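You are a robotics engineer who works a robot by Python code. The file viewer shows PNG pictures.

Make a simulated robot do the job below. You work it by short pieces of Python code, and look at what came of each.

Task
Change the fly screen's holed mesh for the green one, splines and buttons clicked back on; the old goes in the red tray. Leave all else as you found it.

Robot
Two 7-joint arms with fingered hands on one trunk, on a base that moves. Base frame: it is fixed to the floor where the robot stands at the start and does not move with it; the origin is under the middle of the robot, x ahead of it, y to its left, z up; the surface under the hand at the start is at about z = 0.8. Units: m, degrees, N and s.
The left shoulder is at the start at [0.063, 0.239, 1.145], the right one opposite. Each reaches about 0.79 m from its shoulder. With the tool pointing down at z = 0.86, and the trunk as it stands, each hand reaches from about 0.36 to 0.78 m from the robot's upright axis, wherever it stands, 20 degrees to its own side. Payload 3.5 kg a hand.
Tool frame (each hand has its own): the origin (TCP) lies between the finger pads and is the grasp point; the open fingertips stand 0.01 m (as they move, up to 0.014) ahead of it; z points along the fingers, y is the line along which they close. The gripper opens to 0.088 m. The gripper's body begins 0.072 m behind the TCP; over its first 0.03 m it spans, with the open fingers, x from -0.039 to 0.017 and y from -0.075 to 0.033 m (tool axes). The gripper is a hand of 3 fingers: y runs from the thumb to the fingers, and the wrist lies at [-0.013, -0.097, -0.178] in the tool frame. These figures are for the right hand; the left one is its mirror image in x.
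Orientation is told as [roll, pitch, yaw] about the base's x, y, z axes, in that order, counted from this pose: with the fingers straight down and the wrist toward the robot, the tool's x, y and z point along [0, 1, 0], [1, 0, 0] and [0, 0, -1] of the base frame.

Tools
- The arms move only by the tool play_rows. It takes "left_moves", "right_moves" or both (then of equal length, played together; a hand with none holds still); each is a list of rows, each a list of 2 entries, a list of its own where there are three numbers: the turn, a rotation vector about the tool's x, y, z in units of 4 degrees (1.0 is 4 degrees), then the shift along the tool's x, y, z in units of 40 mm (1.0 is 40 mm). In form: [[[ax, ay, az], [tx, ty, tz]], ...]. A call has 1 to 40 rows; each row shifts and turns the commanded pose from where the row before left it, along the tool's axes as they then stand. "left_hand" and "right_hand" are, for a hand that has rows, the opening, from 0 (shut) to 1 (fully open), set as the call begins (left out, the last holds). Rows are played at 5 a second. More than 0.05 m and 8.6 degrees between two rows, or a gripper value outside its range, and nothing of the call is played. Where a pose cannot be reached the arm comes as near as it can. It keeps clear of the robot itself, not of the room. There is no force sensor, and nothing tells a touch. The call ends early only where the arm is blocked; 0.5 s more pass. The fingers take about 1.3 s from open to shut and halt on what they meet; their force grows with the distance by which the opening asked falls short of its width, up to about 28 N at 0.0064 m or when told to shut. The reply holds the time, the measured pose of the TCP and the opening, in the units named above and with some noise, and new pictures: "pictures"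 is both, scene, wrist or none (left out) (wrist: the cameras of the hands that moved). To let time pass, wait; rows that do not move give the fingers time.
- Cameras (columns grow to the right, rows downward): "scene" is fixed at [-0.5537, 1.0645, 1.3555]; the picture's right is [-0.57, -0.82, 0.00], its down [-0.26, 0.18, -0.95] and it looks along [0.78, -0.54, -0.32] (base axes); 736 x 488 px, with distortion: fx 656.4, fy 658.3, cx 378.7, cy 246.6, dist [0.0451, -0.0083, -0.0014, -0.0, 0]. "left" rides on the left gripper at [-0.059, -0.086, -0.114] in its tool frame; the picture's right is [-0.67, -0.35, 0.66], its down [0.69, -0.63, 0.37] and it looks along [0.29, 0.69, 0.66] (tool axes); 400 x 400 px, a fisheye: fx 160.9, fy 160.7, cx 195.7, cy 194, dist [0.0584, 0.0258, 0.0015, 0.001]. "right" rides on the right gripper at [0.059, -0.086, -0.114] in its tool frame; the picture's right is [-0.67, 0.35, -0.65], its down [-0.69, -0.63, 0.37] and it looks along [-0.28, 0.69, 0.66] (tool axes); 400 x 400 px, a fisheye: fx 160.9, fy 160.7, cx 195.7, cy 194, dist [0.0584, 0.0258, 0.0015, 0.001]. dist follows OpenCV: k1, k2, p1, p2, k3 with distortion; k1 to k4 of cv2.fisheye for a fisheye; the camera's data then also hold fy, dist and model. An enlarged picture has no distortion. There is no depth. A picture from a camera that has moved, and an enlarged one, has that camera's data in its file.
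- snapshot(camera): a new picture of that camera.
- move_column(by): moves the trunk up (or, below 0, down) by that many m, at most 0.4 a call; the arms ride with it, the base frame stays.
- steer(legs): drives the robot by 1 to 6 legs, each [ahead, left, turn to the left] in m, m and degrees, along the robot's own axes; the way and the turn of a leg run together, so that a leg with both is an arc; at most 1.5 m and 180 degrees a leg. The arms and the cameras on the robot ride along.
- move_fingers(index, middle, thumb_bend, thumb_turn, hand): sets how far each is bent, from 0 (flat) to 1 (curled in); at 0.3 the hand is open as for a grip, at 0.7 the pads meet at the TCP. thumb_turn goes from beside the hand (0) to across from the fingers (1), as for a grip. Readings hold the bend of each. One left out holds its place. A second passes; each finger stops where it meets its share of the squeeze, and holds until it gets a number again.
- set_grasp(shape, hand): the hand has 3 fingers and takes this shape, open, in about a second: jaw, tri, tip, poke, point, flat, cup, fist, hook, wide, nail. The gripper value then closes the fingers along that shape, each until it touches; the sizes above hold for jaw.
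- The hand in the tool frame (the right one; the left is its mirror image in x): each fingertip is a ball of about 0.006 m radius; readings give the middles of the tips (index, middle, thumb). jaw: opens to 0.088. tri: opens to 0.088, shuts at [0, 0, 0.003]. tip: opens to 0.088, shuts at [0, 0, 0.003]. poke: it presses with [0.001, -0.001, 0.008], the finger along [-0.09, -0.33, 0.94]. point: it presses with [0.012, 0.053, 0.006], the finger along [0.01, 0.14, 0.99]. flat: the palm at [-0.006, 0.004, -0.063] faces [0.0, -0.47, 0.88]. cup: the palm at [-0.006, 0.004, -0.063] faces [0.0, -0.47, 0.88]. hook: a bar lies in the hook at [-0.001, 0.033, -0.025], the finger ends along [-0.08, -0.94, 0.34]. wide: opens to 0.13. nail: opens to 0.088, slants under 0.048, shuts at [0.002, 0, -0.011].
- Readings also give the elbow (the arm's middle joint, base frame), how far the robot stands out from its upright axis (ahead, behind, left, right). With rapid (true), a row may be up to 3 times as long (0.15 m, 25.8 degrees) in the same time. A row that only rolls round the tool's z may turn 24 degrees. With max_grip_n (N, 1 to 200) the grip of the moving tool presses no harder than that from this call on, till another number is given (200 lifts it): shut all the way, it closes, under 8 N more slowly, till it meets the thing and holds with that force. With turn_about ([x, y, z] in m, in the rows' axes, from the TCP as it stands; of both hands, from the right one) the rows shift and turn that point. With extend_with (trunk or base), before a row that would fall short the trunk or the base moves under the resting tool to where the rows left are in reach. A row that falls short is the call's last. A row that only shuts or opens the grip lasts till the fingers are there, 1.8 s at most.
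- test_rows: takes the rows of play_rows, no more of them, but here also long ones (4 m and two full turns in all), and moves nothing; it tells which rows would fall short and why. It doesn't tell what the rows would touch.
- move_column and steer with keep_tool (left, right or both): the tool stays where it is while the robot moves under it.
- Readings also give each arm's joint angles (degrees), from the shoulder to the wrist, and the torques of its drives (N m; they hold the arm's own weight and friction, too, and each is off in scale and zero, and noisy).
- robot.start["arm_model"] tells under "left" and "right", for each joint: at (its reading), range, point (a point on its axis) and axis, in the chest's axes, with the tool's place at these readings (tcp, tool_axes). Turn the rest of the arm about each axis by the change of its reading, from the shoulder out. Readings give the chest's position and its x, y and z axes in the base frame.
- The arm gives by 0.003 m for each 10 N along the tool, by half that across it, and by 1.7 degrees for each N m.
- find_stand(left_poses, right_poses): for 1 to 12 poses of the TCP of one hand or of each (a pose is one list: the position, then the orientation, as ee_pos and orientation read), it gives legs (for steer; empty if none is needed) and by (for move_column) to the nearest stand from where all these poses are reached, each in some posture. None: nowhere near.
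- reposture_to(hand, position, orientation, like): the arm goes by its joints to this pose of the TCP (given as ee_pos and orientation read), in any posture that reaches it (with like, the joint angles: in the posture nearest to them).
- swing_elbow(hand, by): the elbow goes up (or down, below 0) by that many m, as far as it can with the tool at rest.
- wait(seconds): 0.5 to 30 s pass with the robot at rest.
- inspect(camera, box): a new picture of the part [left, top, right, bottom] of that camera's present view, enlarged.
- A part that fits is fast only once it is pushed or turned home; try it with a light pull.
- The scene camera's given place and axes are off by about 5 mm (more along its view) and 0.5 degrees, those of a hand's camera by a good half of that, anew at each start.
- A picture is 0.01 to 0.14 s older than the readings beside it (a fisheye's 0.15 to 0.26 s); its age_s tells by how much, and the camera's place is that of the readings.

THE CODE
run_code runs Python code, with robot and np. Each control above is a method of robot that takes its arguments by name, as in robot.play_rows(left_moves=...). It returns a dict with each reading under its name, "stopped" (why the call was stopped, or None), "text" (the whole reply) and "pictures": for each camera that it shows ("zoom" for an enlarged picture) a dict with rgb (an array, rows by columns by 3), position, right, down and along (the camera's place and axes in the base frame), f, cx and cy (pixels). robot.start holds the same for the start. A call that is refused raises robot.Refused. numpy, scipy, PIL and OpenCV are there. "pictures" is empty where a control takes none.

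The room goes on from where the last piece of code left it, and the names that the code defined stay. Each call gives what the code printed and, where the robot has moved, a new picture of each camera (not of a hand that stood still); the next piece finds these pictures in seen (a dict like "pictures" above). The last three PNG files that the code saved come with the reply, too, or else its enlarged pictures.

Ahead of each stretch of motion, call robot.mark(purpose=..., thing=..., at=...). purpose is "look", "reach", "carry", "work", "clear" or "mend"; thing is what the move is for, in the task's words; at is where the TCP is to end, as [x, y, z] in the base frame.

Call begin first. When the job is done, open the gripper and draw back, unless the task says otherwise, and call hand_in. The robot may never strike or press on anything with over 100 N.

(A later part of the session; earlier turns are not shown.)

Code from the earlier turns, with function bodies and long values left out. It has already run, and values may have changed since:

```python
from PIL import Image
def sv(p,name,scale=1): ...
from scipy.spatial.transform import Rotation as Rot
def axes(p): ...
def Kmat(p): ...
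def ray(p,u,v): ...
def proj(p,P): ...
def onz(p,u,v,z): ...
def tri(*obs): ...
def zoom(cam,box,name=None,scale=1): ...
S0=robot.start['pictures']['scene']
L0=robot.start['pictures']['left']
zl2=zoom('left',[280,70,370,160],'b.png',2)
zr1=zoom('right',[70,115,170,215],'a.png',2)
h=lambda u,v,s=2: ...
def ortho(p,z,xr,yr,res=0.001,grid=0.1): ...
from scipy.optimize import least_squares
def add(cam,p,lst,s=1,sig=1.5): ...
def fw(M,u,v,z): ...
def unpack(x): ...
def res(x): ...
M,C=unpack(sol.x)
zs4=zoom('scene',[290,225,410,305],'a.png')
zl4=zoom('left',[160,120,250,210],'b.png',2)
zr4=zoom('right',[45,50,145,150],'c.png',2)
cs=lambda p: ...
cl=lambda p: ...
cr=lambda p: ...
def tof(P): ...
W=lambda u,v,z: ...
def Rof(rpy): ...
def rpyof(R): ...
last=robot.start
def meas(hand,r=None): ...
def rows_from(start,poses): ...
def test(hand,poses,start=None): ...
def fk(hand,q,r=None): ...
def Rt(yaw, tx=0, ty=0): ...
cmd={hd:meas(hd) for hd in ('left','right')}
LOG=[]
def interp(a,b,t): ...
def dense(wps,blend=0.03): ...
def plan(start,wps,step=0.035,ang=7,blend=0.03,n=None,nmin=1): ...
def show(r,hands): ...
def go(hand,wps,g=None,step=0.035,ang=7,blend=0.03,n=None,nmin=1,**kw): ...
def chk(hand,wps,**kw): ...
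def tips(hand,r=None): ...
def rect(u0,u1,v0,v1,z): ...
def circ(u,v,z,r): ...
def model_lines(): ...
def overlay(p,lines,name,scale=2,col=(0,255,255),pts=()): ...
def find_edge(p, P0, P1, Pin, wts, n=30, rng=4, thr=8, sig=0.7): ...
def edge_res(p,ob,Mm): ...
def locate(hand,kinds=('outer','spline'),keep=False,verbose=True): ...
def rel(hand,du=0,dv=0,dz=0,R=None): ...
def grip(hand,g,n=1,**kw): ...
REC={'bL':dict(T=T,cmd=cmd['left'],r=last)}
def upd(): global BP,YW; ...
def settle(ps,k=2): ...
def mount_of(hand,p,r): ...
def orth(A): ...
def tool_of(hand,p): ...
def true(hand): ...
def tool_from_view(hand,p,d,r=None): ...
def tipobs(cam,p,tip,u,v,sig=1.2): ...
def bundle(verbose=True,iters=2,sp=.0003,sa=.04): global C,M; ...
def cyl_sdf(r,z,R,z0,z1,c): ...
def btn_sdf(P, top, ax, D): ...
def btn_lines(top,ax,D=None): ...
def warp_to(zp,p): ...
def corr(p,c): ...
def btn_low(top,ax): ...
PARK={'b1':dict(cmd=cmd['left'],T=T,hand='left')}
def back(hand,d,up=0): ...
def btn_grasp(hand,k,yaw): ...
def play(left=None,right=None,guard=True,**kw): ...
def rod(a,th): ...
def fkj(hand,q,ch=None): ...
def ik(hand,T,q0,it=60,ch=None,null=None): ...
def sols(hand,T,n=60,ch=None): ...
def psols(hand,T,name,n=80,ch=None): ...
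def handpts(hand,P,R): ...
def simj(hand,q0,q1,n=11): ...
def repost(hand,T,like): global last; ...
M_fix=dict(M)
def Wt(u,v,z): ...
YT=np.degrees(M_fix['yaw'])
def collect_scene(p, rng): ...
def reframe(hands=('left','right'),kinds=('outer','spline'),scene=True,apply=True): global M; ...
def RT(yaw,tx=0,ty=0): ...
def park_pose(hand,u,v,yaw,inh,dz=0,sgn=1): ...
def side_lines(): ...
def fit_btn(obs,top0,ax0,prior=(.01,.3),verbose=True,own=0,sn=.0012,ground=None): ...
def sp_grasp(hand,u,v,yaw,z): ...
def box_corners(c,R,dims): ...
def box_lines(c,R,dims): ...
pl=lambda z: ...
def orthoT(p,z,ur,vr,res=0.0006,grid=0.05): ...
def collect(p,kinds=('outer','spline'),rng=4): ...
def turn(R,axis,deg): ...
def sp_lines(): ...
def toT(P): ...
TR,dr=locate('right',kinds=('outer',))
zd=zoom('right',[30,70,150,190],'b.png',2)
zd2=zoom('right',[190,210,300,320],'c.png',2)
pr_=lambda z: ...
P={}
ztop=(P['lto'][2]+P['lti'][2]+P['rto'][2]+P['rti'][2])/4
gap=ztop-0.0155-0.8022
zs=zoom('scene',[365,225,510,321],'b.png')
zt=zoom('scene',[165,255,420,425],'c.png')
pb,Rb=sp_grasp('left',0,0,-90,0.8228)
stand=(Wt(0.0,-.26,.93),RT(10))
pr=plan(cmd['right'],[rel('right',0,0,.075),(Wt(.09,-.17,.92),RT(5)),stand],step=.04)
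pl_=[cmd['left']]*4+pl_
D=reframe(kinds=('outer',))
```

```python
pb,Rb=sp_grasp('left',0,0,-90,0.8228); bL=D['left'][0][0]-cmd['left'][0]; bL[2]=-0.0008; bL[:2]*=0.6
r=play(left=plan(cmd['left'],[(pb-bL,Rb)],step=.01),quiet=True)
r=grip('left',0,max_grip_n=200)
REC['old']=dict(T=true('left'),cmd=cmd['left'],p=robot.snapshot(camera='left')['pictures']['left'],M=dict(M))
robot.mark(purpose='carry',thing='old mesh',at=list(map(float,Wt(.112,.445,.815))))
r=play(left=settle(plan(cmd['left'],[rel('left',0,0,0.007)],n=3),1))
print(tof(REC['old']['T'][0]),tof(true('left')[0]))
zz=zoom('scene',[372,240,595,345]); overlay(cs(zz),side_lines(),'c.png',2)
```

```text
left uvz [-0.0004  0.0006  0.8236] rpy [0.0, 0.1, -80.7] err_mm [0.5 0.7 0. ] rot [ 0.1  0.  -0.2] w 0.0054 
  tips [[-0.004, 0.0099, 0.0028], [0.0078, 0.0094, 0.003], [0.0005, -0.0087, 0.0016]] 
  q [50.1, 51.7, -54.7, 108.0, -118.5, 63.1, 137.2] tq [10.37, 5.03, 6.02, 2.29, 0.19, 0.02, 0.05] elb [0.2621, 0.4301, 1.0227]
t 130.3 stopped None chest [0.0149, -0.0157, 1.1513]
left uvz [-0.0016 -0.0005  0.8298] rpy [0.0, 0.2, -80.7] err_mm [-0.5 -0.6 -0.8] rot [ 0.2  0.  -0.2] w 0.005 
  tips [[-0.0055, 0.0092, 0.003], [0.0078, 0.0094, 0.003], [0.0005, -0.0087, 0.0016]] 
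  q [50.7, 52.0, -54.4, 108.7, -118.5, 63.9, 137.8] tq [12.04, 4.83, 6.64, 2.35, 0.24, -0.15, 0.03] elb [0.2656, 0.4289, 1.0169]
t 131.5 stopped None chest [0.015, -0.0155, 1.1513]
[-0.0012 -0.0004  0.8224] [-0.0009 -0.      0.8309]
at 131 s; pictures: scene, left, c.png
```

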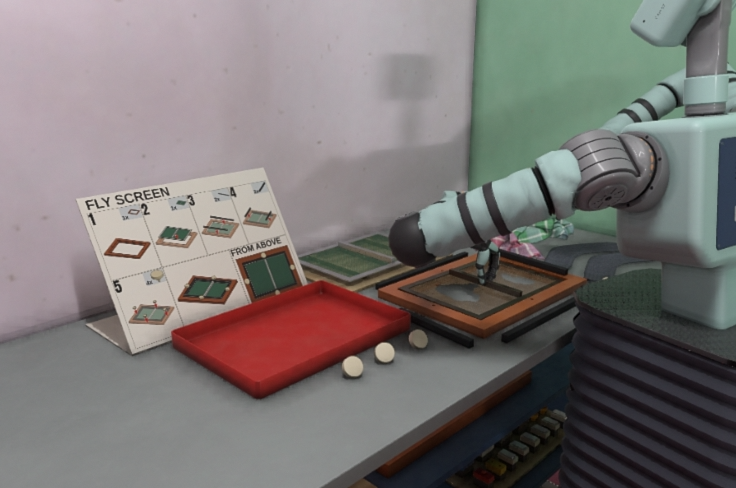

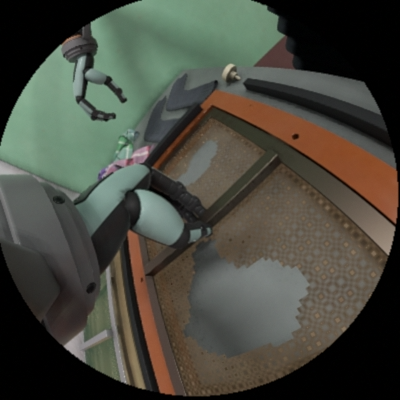

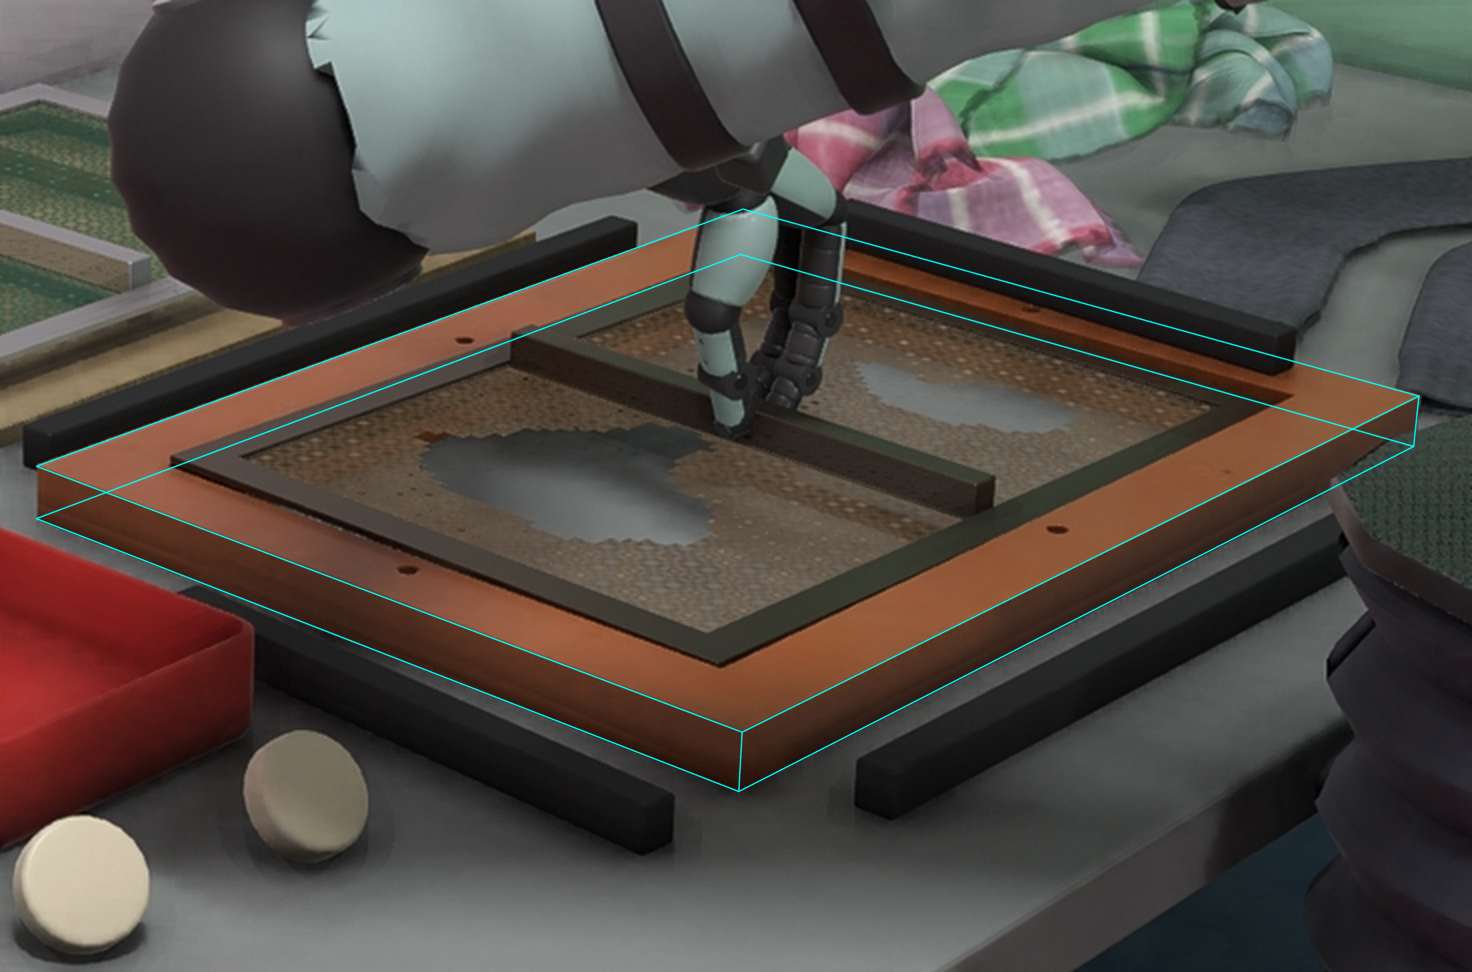

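```python
Rk=RT(-89.5); pk=Wt(.1125,.444,.8165)
wp=[rel('left',0,0,0.06),(pk+[0,0,.072],Rk),(pk+[0,0,.04],Rk)]
print(chk('left',wp+[(pk,Rk)]))
r=play(left=settle(plan(cmd['left'],wp,step=.035,blend=.03),2))
T=true('left'); print(toT(T[0]))
zt=zoom('scene',[165,245,420,415],'a.png',2)
```

```text
every row is in reach
left uvz [0.106  0.4442 0.8555] rpy [0.1, 0.3, -79.3] err_mm [ 0.5 -0.5 -1. ] rot [ 0.3 -0.   0. ] w 0.005 
  tips [[-0.0041, 0.0084, 0.0035], [0.0096, 0.0082, 0.0026], [-0.0014, -0.0091, 0.0011]] 
  q [50.8, 71.6, -50.6, 35.7, -87.0, 108.1, 33.7] tq [10.08, 12.98, 4.29, -0.25, 0.36, 0.36, 0.11] elb [0.2231, 0.4941, 1.0923]
t 135.4 stopped None chest [0.0162, -0.0141, 1.1517]
[0.1115 0.4431 0.8549]
at 135 s; pictures: scene, left, a.png
```

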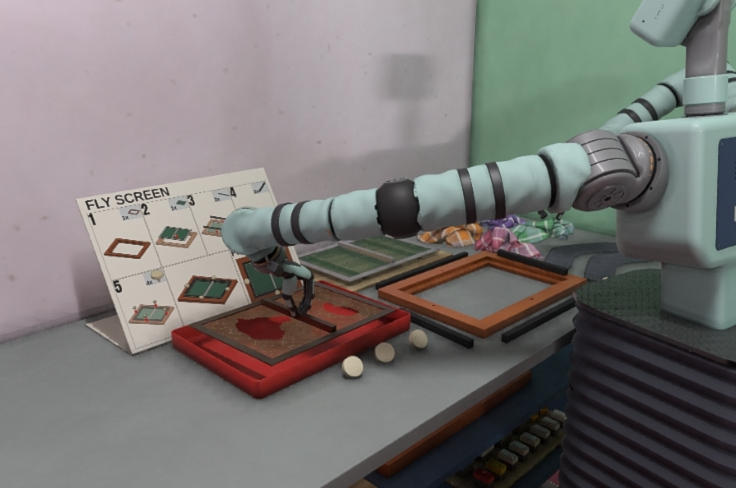

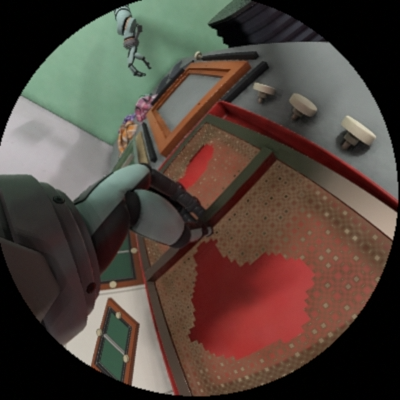

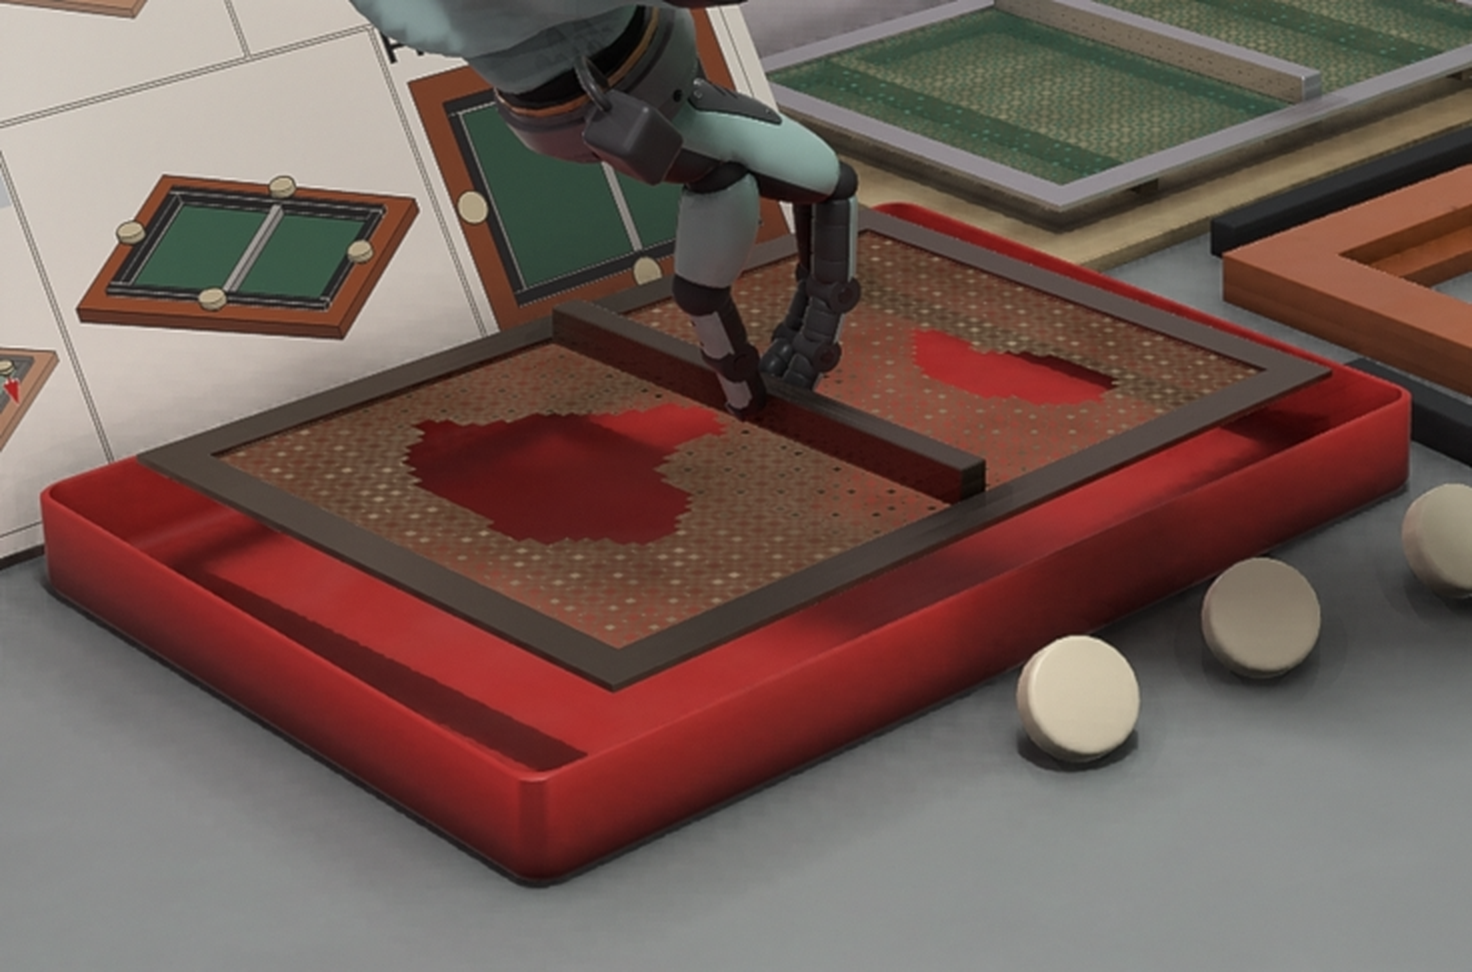

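```python
r=play(left=plan(cmd['left'],[(pk+[0,0,.001],Rk)],step=.012))
print(toT(true('left')[0]))
zt=zoom('scene',[165,245,420,415],'a.png')
robot.mark(purpose='clear',thing='old mesh',at=list(map(float,cmd['left'][0]+[0,0,.08])))
r=grip('left',0.30,n=1)
zt=zoom('scene',[165,245,420,415],'b.png')
zf=zoom('scene',[372,240,595,345],'c.png',2)
```

```text
left uvz [0.1045 0.4447 0.8174] rpy [0.1, 0.2, -79.2] err_mm [-1.  -0.3 -0.1] rot [ 0.2 -0.1  0.1] w 0.0051 
  tips [[-0.0041, 0.0084, 0.0035], [0.0102, 0.009, 0.0033], [0.0003, -0.0096, 0.0021]] 
  q [52.3, 64.8, -52.8, 24.2, -88.1, 108.8, 26.7] tq [10.45, 11.52, 2.9, -0.66, 0.05, 0.23, 0.02] elb [0.2412, 0.4721, 1.0687]
t 136.8 stopped None chest [0.0162, -0.0144, 1.1517]
[0.1121 0.4435 0.8176]
left uvz [0.1041 0.4452 0.8167] rpy [0.0, 0.4, -79.2] err_mm [-1.5  0.2 -0.8] rot [0.4 0.1 0.1] w 0.0276 
  tips [[-0.0048, 0.0208, 0.0031], [0.009, 0.019, 0.0024], [0.0003, -0.0207, 0.0024]] 
  q [52.2, 64.8, -52.7, 24.5, -88.1, 108.5, 27.1] tq [9.95, 11.89, 3.46, -0.15, 0.24, 0.27, 0.07] elb [0.2425, 0.4724, 1.0679]
t 138.2 stopped None chest [0.0162, -0.0143, 1.1516]
at 138 s; pictures: scene, left, a.png, b.png, c.png
```

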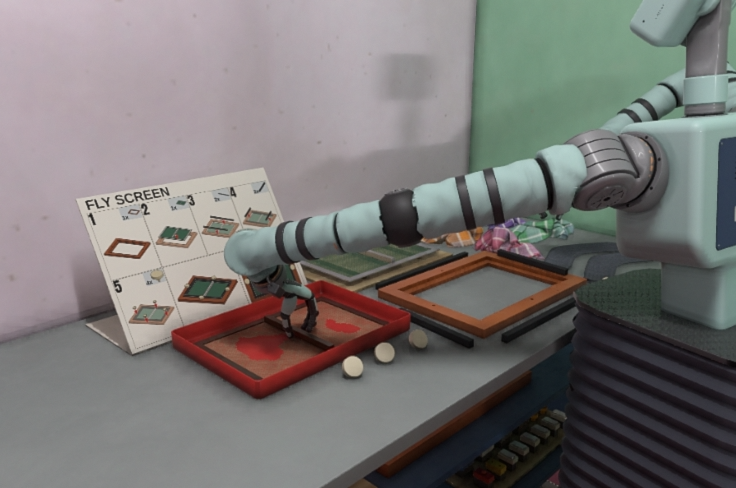

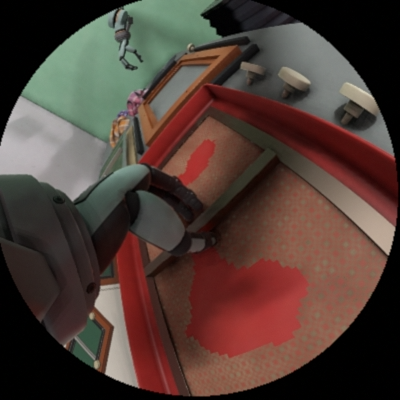

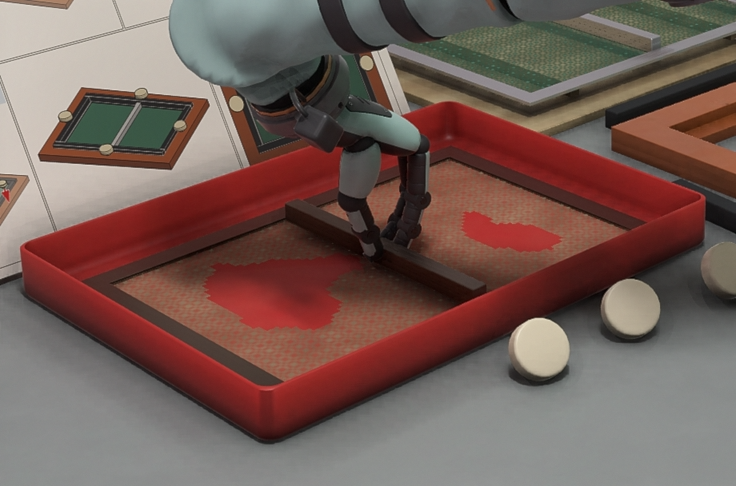

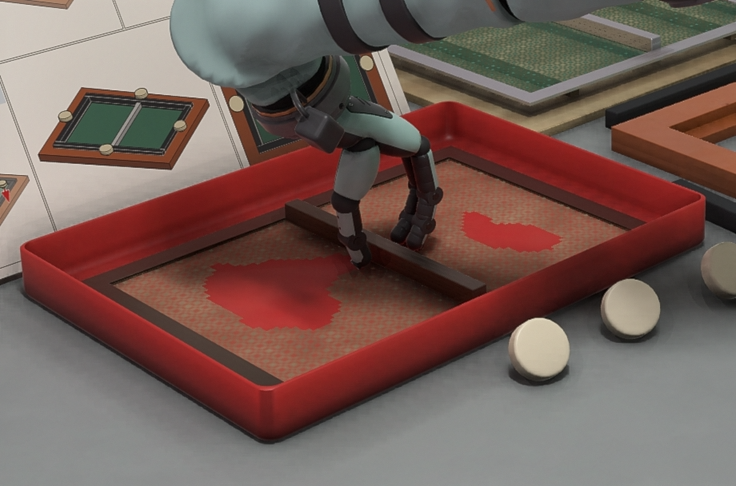

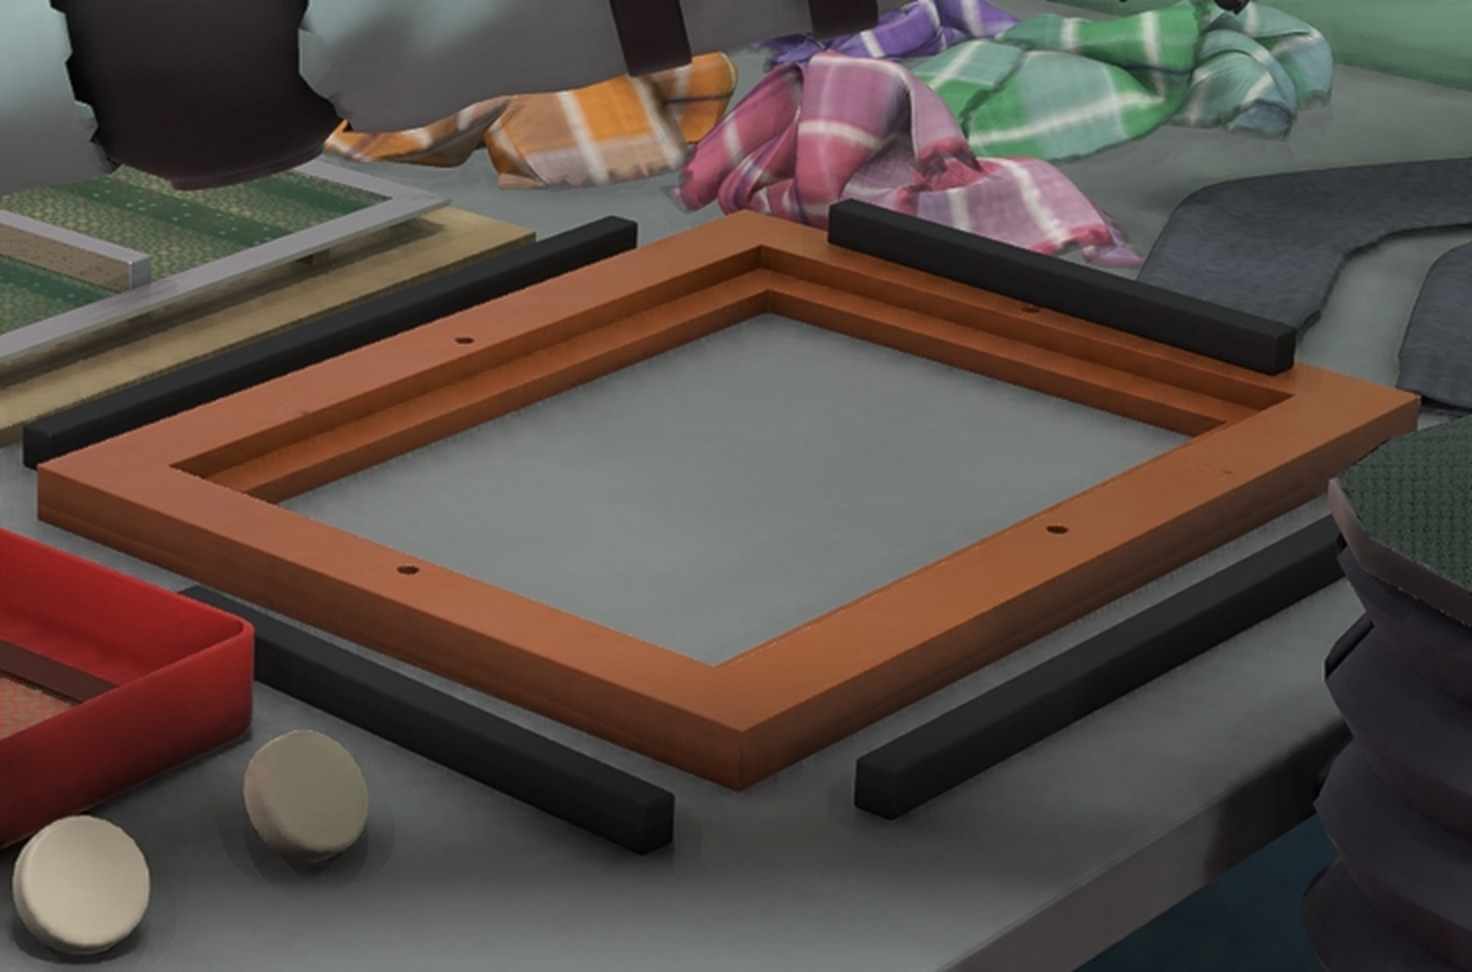

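```python
for n,(u,v) in dict(FL=(170,466),FR=(762,246),NR=(1292,397),NL=(717,668),hL=(408,570),hF=(464,341),hN=(1057,529),hR=(1031,309),oFL=(37,468),oFR=(743,209),oNR=(1420,397),oNL=(741,733)).items():
    print(n,tof(onz(cs(zf),*h(u,v),M['z1'])))
wp=[rel('left',0,0,.075),(Wt(.15,.25,.91),RT(-90,0,6)),(Wt(.22,.09,.91),RT(-90,0,10))]
robot.mark(purpose='reach',thing='green mesh',at=list(map(float,Wt(.335,.045,.834))))
r=play(left=plan(cmd['left'],wp,step=.04))
def column(by,keep='both'):
    global last
    r=robot.move_column(by=by,keep_tool=keep) if keep else robot.move_column(by=by); last=r; LOG.append(r); show(r,['left','right']); print(r['chest axes'],r['stands out'],r['trunk travel left (down, up)'],r['robot x, y, heading']); return r
r=column(-0.07)
```

```text
FL [0.1136 0.1626 0.8222]
FR [ 0.1123 -0.1632  0.8222]
NR [-0.1146 -0.1621  0.8222]
NL [-0.1127  0.1637  0.8222]
hL [0.0003 0.1729 0.8222]
hF [ 0.1235 -0.0004  0.8222]
hN [-0.1237 -0.0012  0.8222]
hR [-0.0001 -0.1752  0.8222]
oFL [0.1433 0.1955 0.8222]
oFR [ 0.1446 -0.1945  0.8222]
oNR [-0.1457 -0.1938  0.8222]
oNL [-0.145   0.1952  0.8222]
left uvz [0.2183 0.0916 0.9103] rpy [9.9, 0.1, -79.8] err_mm [ 0.9 -0.4  0.3] rot [0.1 0.1 0. ] w 0.0273 
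  tips [[-0.0053, 0.0197, 0.003], [0.009, 0.019, 0.0024], [0.0003, -0.0207, 0.0024]] 
  q [69.1, 49.7, -50.3, 61.5, -98.3, 76.4, 91.0] tq [14.27, 7.25, 5.89, 1.4, 0.19, -0.11, 0.09] elb [0.3215, 0.398, 1.087]
t 141.2 stopped None chest [0.0161, -0.0159, 1.1515]
left uvz [0.2178 0.0921 0.9101] rpy [10.0, 0.1, -79.8] err_mm [0.4 0.  0.1] rot [0.1 0.  0. ] w 0.0273 
  tips [[-0.0053, 0.0197, 0.003], [0.009, 0.019, 0.0024], [0.0003, -0.0207, 0.0024]] 
  q [75.5, 59.2, -45.6, 75.3, -100.8, 82.5, 99.6] tq [14.05, 6.46, 6.07, 0.8, 0.2, -0.07, 0.02] elb [0.3317, 0.4268, 1.0403]
right uvz [ 0.0014 -0.2595  0.9309] rpy [0.1, 0.2, 20.1] err_mm [-0.6  1.   0.9] rot [ 0.   0.2 -0.1] w 0.0234 
  tips [[0.0051, 0.0186, 0.004], [-0.0087, 0.0179, 0.0028], [-0.0005, -0.0195, 0.002]] 
  q [130.4, 78.0, -116.0, 132.5, -129.5, 54.3, -121.4] tq [9.25, -0.84, 5.16, -2.44, -0.07, -0.2, 0.1] elb [0.2698, -0.4407, 1.2296]
t 143.0 stopped None chest [0.0429, -0.0135, 1.0773]
[[0.9724, 0.003, -0.2331], [0.0, 0.9999, 0.0128], [0.2331, -0.0125, 0.9724]] [0.657, 0.232, 0.484, 0.53] [-0.156, 0.299] [-0.0008, -0.0002, -0.0]
at 143 s; pictures: scene, left
```

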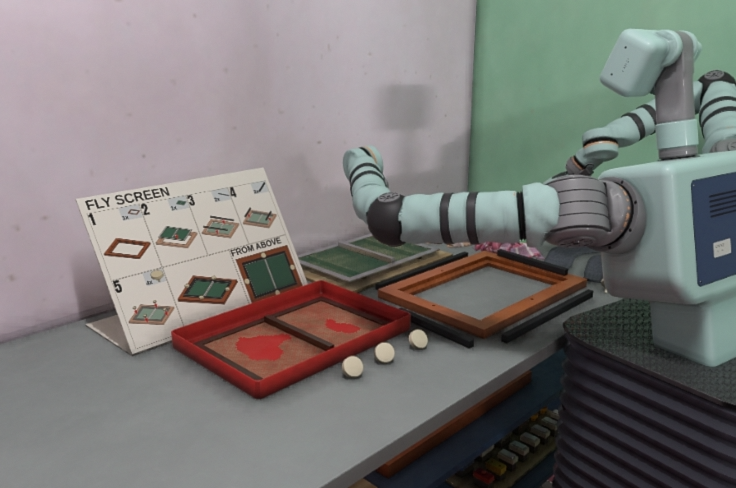

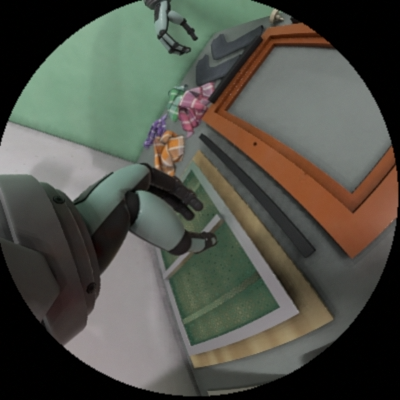

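```python
zk=zoom('scene',[530,250,710,370],'a.png')
pL=robot.snapshot(camera='left')['pictures']['left']; pR=robot.snapshot(camera='right')['pictures']['right']; sv(pR,'b.png',2)
for ty in (0,10,15,20):
  for du in (0,-0.015):
    print(ty,du,chk('left',[(Wt(.338+du,.045,.86),RT(-90,0,ty)),(Wt(.338+du,.045,.833),RT(-90,0,ty))])[:260])
```

```text
0 0 left hand would fall short: row 4, 5, 6 (row 4: the arm is stretched; short by 0.013 m and 1.0 degrees; the last pose is in reach with the trunk moved by -0.15 m; with extend_with the robot looks for a place from which the rows are in reach)
0 -0.015 left hand would fall short: row 4, 5 (row 4: the arm is stretched; short by 0.026 m and 2.0 degrees; the last pose is in reach with the trunk moved by -0.1 m; with extend_with the robot looks for a place from which the rows are in reach)
10 0 left hand would fall short: row 5, 6 (row 5: the arm is stretched; short by 0.02 m and 0.0 degrees; the last pose is in reach with the trunk moved by -0.1 m; with extend_with the robot looks for a place from which the rows are in reach)
10 -0.015 left hand would fall short: row 5 (row 5: the arm is stretched; short by 0.027 m and 0.0 degrees; the last pose is in reach with the trunk moved by -0.15 m; with extend_with the robot looks for a place from which the rows are in reach)
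15 0 left hand would fall short: row 5, 6 (row 5: the arm is stretched; short by 0.005 m and 0.0 degrees; the last pose is in reach with the trunk moved by -0.15 m; with extend_with the robot looks for a place from which the rows are in reach)
15 -0.015 left hand would fall short: row 5 (row 5: the arm is stretched; short by 0.003 m and 0.0 degrees; the last pose is in reach with the trunk moved by -0.1 m; with extend_with the robot looks for a place from which the rows are in reach)
20 0 left hand would fall short: row 6 (row 6: the arm is stretched; short by 0.004 m and 0.0 degrees; the last pose is in reach with the trunk moved by -0.1 m; with extend_with the robot looks for a place from which the rows are in reach)
20 -0.015 every row is in reach
at 143 s; pictures: scene, a.png, b.png
```

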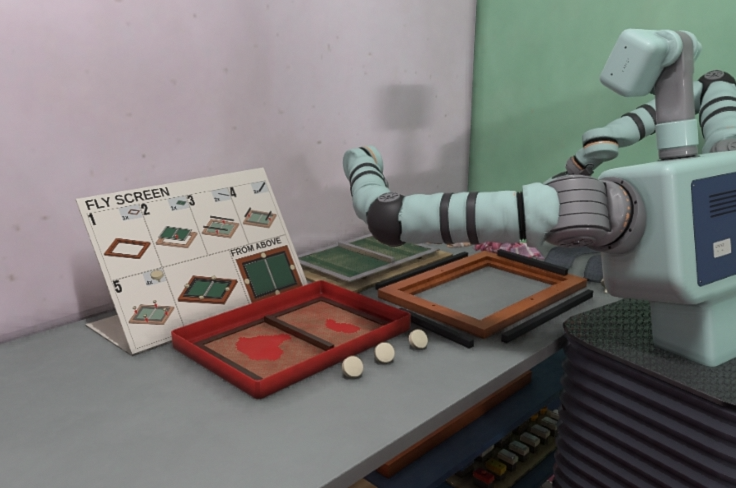

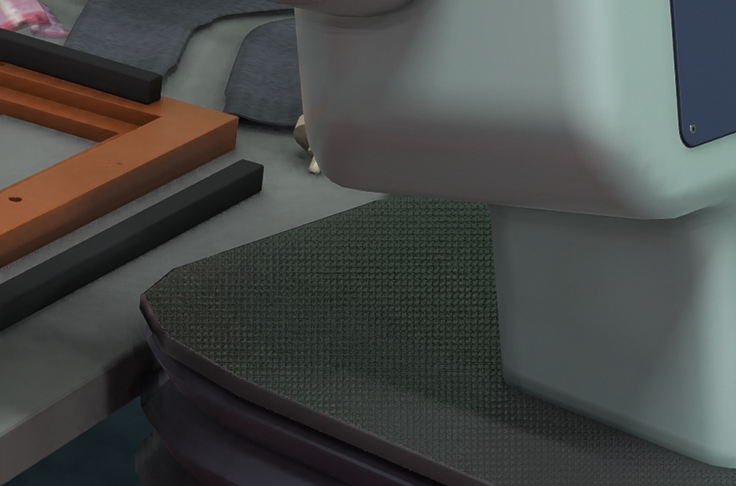

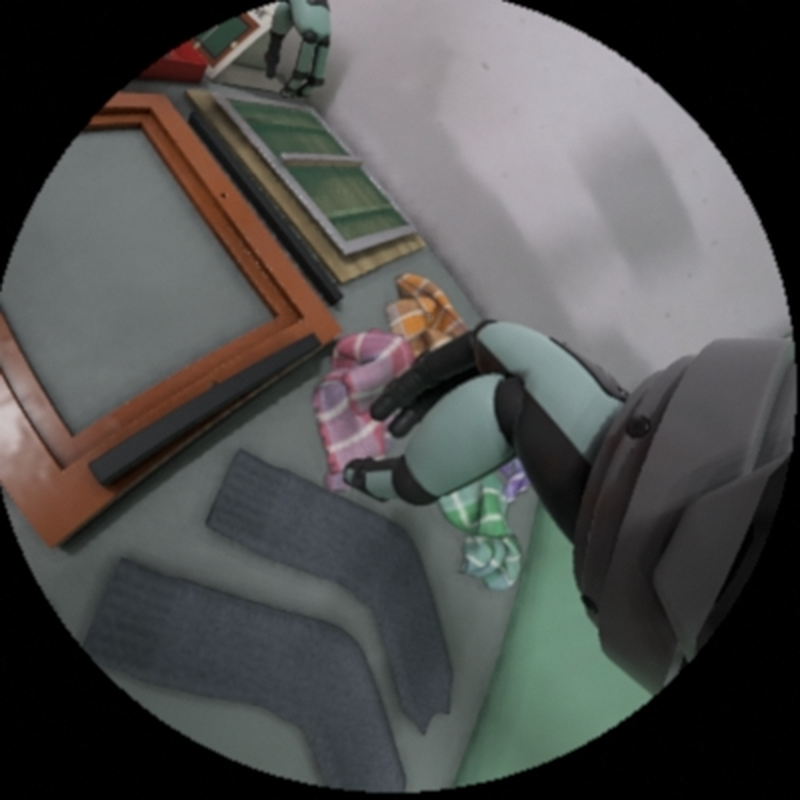

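```python
o,d=ray(cs(zk),140,298)
for y in (0.06,0.09,0.12): X=o+d*(y-o[1])/d[1]; print(X,toT(X))
for u,v in [(0,436),(70,392),(135,352)]: print('edge',toT(onz(cs(zk),u,v,0.802)))
for ty in (10,13,16):
  for du in (-0.025,-0.035,-0.045):
    Tg=(Wt(.338+du,.045,.8335),RT(-90,0,ty)); q,ok,_=ik('left',Tg,last['left_joint angles'])
    print(ty,du,np.round(q),ok,chk('left',[(Tg[0]+[0,0,.03],Tg[1]),Tg])[:130])
zg1=zoom('left',[215,265,315,365],'b.png',2); zg2=zoom('right',[130,60,220,150],'c.png',2)
```

```text
[0.2278 0.06   0.7971] [-0.2058  0.0153  0.7971]
[0.2045 0.09   0.8138] [-0.2234  0.0489  0.8138]
[0.1812 0.12   0.8304] [-0.241   0.0826  0.8304]
edge [-0.2419  0.2003  0.802 ]
edge [-0.241   0.1403  0.802 ]
edge [-0.2407  0.0817  0.802 ]
10 -0.025 [ 94.  25. -65.   3. -84.  85.  61.] False left hand would fall short: row 5 (row 5: the arm is stretched; short by 0.013 m and 0.0 degrees; the last pose is in reach with t
10 -0.035 [ 89.  30. -51.  18. -99.  83.  69.] True every row is in reach
10 -0.045 [  84.   36.  -51.   33. -100.   81.   78.] True every row is in reach
13 -0.025 [ 90.  28. -50.  14. -99.  81.  66.] True every row is in reach
13 -0.035 [  84.   35.  -50.   32. -101.   78.   77.] True every row is in reach
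13 -0.045 [  82.   38.  -50.   41. -102.   77.   82.] True every row is in reach
16 -0.025 [  84.   35.  -49.   31. -101.   76.   76.] True every row is in reach
16 -0.035 [  81.   38.  -49.   40. -102.   74.   81.] True every row is in reach
16 -0.045 [  79.   40.  -49.   47. -103.   73.   86.] True every row is in reach
at 143 s; pictures: scene, b.png, c.png
```

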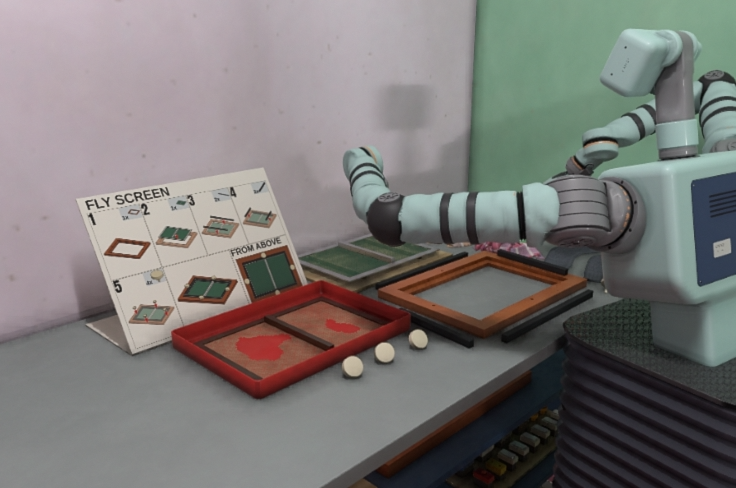

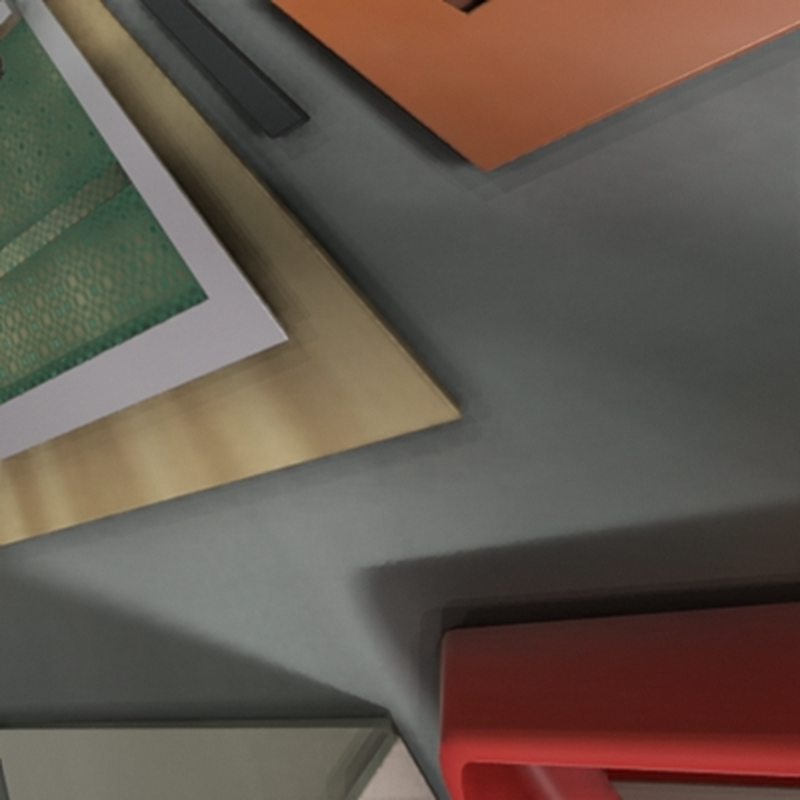

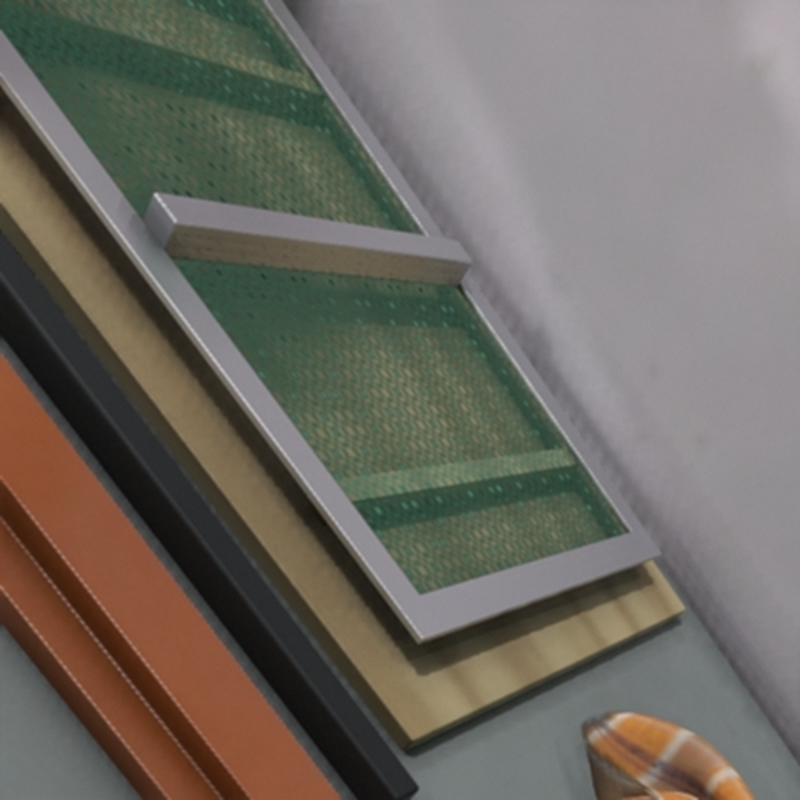

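```python
gn=['gx','gy','gyaw','gz','ma','mb','rw','bl','bw','bh']
def gw(Gm,u,v,z):
    c,s=np.cos(Gm['gyaw']),np.sin(Gm['gyaw']); return np.array([Gm['gx']+c*u-s*v,Gm['gy']+s*u+c*v,Gm['gz']+z])
GF=[(cs(zs4),1,[('-ma,mb,0',365,339),('-bl,bw,bh',622,203),('-bl,-bw,bh',640,198),('bl,bw,bh',293,102),('-ma+rw,mb-rw,0',366,318)]),
(cl(zl4),2,[('-ma,mb,0',374,669),('ma,mb,0',81,386),('-bl,bw,bh',692,119),('-bl,-bw,bh',720,80),('bl,bw,bh',321,18),('-ma+rw,mb-rw,0',378,594),('ma-rw,mb-rw,0',120,365)]),
(cr(zr4),2,[('-ma,mb,0',358,456),('ma,mb,0',598,437),('-bl,bw,bh',627,639),('-bl,-bw,bh',639,647)]),
(cl(zl2),2,[('-ma,-mb,0',194,535)]),(cr(zr1),2,[('-ma,-mb,0',671,350),('-ma+rw,-mb+rw,0',656,303)]),
(cl(zg1),2,[('-ma,mb,0',289,338),('-ma+rw,mb-rw,0',208,298)]),
(cr(zg2),2,[('-ma,-mb,0',421,636),('ma,-mb,0',660,551),('-ma+rw,-mb+rw,0',420,593),('ma-rw,-mb+rw,0',627,531),('-bl,bw,bh',157,193),('-bl,-bw,bh',177,226),('bl,-bw,bh',471,262),('bl,bw,bh',457,240)]),
(cs(zf),2,[('-ma,-mb,0',452,200),('-bl,bw,bh',131,260),('-bl,-bw,bh',150,254)])]
def gres(x):
    Gm=dict(zip(gn,x)); r=[]
    for i,(p,s,L) in enumerate(GF):
        d=x[10+3*i:13+3*i]
        for e,u,v in L: r+=list((proj(p,gw(Gm,*eval(e,{},dict(Gm)))+d)[0]-h(u,v,s))/1.0)
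        r+=list(d/.001)
    return np.array(r)
s=least_squares(gres,np.r_[Wt(.338,.045,0)[:2],M_fix['yaw']+.01,.825,.112,.162,.016,.098,.005,.011,np.zeros(3*len(GF))],x_scale=.001)
GM=dict(zip(gn,s.x)); print({k:round(float(v),4) for k,v in GM.items()},toT(gw(GM,0,0,0)),np.degrees(GM['gyaw'])-YT,np.abs(s.fun).max())
def mesh_lines(f):
    a,b,rw,bl,bw,bh=[GM[k] for k in gn[4:]]
    R_=lambda a,b,z:[f(-a,-b,z),f(a,-b,z),f(a,b,z),f(-a,b,z),f(-a,-b,z)]
    return [R_(a,b,0),R_(a-rw,b-rw,0),R_(bl,bw,bh)]
DU=-0.031; TY=13
Rg=Rof([0,0,np.degrees(GM['gyaw'])-90])@Rot.from_euler('Y',TY,degrees=True).as_matrix()
pg=gw(GM,DU,0,GM['bh']-0.0022)-Rg@np.array([0,-0.001,0])
print(toT(pg))
r=play(left=settle(plan(cmd['left'],[(pg+[0,0,.045],Rg),(pg+[0,0,.02],Rg)],step=.025),2))
T=true('left'); print(toT(T[0]),np.round((T[0]-cmd['left'][0])*1000,1))
p=robot.snapshot(camera='left')['pictures']['left']; overlay(cl(p),mesh_lines(lambda *a:gw(GM,*a)),'a.png',3)
zd=zoom('left',[160,160,270,270]); overlay(cl(zd),mesh_lines(lambda *a:gw(GM,*a)),'b.png')
```

```text
{'gx': 0.7589, 'gy': 0.1867, 'gyaw': 0.1902, 'gz': 0.8251, 'ma': 0.1125, 'mb': 0.1626, 'rw': 0.0159, 'bl': 0.0969, 'bw': 0.0054, 'bh': 0.0108} [0.3393 0.046  0.8251] 0.7133651360453772 2.944460505054217
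[0.3084 0.0447 0.8338]
left uvz [0.3055 0.0473 0.8551] rpy [12.9, -0.2, -79.1] err_mm [-0.8 -0.7  1.3] rot [-0.2  0.1 -0. ] w 0.0273 
  tips [[-0.0053, 0.0197, 0.003], [0.009, 0.019, 0.0024], [0.0003, -0.0207, 0.0024]] 
  q [86.7, 36.7, -50.0, 32.5, -100.5, 80.0, 78.4] tq [16.44, 6.39, 3.83, 1.98, 0.28, -0.05, 0.11] elb [0.3938, 0.3106, 1.0353]
t 145.5 stopped None chest [0.0439, -0.0141, 1.0749]
[0.3082 0.0441 0.8547] [-0.1 -0.5  1. ]
at 145 s; pictures: scene, left, a.png, b.png
```

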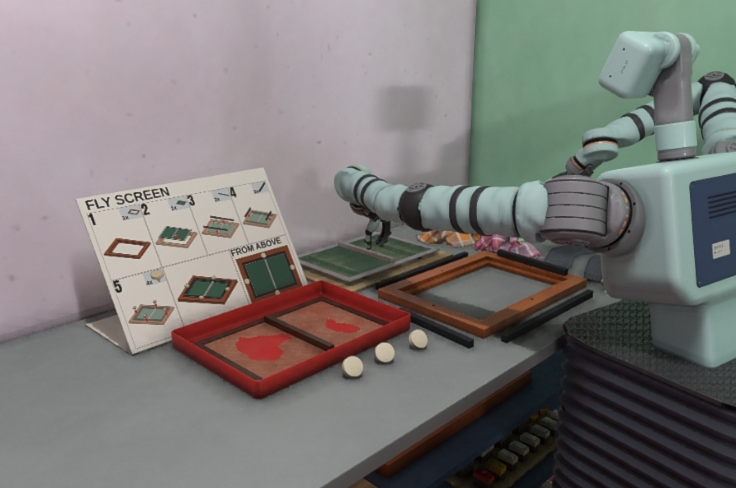

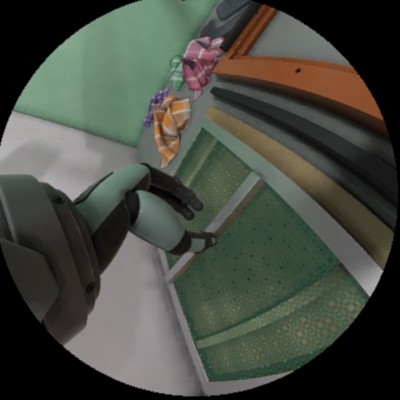

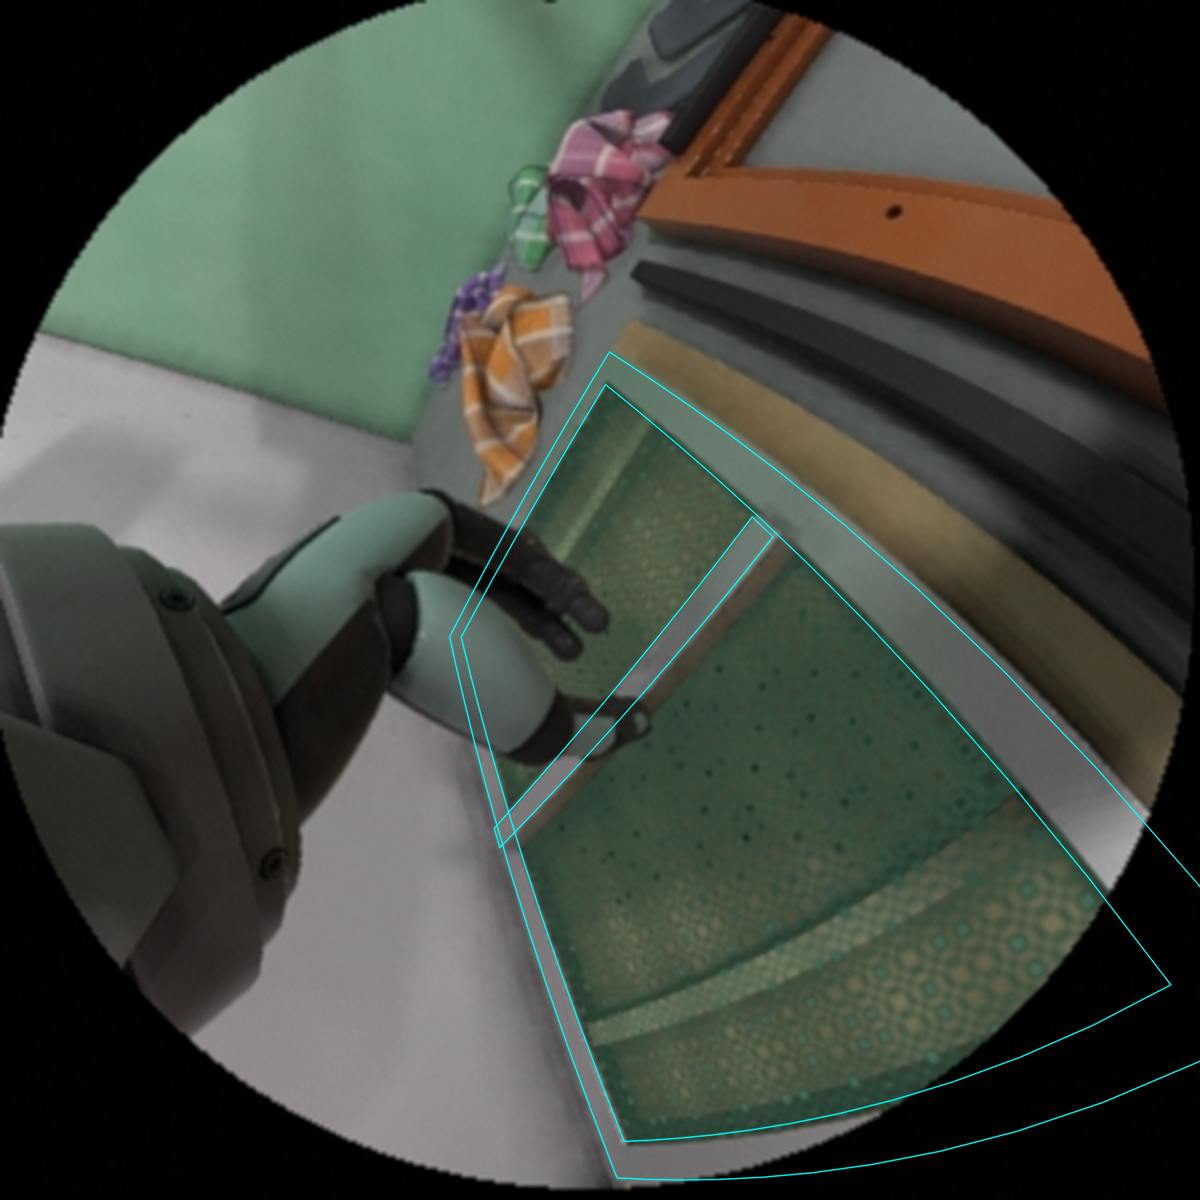

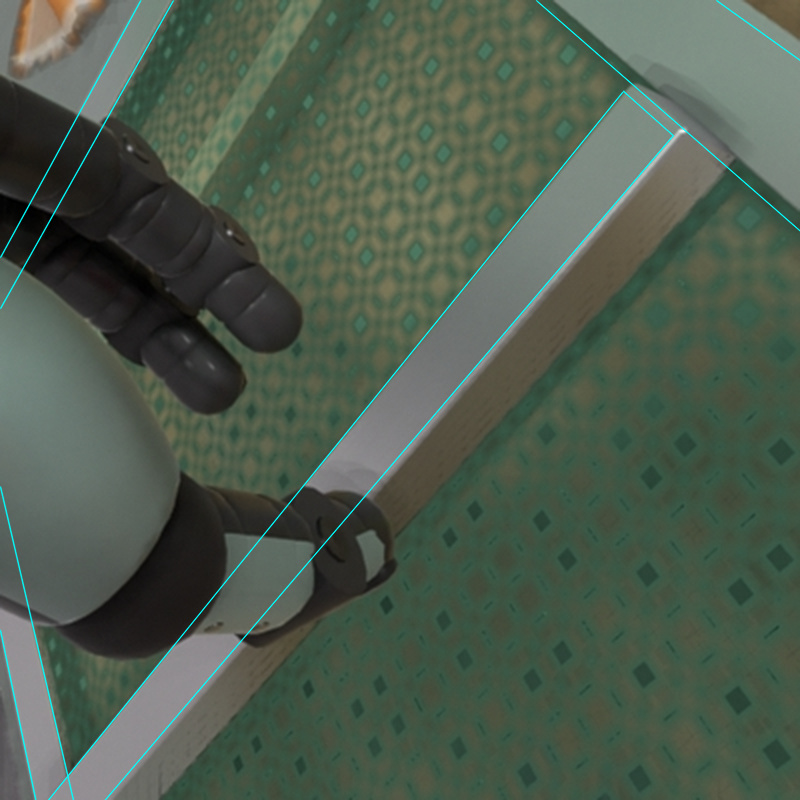

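```python
r=play(left=plan(cmd['left'],[(pg+[0,0,-0.0006],Rg)],step=.008))
r=grip('left',0,max_grip_n=200)
T=true('left'); print(toT(T[0]))
pR=robot.snapshot(camera='right')['pictures']['right']; uv=proj(pR,T[0])[0]
zoom('right',[uv[0]-22,uv[1]-25,uv[0]+22,uv[1]+19],'a.png',2)
uv=proj(S0,T[0])[0]; zoom('scene',[uv[0]-30,uv[1]-25,uv[0]+30,uv[1]+15],'b.png')
zd=zoom('left',[160,160,270,270]); overlay(cl(zd),mesh_lines(lambda *a:gw(GM,*a)),'c.png')
```

```text
left uvz [0.3064 0.0477 0.8328] rpy [12.8, -0.2, -79.0] err_mm [ 0.1 -0.2 -0.4] rot [-0.2  0.2  0.1] w 0.0272 
  tips [[-0.0053, 0.0197, 0.003], [0.009, 0.019, 0.0024], [0.0003, -0.0207, 0.0024]] 
  q [85.6, 34.8, -49.7, 29.5, -99.8, 78.5, 76.2] tq [15.93, 5.71, 3.41, 1.52, 0.18, 0.1, 0.03] elb [0.392, 0.3034, 1.0252]
t 146.9 stopped None chest [0.0438, -0.0141, 1.075]
left uvz [0.3061 0.0479 0.8332] rpy [12.8, -0.3, -79.0] err_mm [-0.3  0.   0. ] rot [-0.3  0.1  0.1] w 0.0052 
  tips [[-0.0044, 0.0073, 0.0038], [0.0094, 0.0085, 0.0036], [0.0, -0.0108, 0.0022]] 
  q [85.6, 34.8, -49.7, 29.5, -99.8, 78.6, 76.1] tq [15.36, 6.2, 3.33, 1.84, 0.09, -0.23, 0.05] elb [0.392, 0.3034, 1.0252]
t 148.2 stopped None chest [0.0435, -0.0141, 1.0749]
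[0.307  0.0438 0.8326]
at 148 s; pictures: scene, left, a.png, b.png, c.png
```

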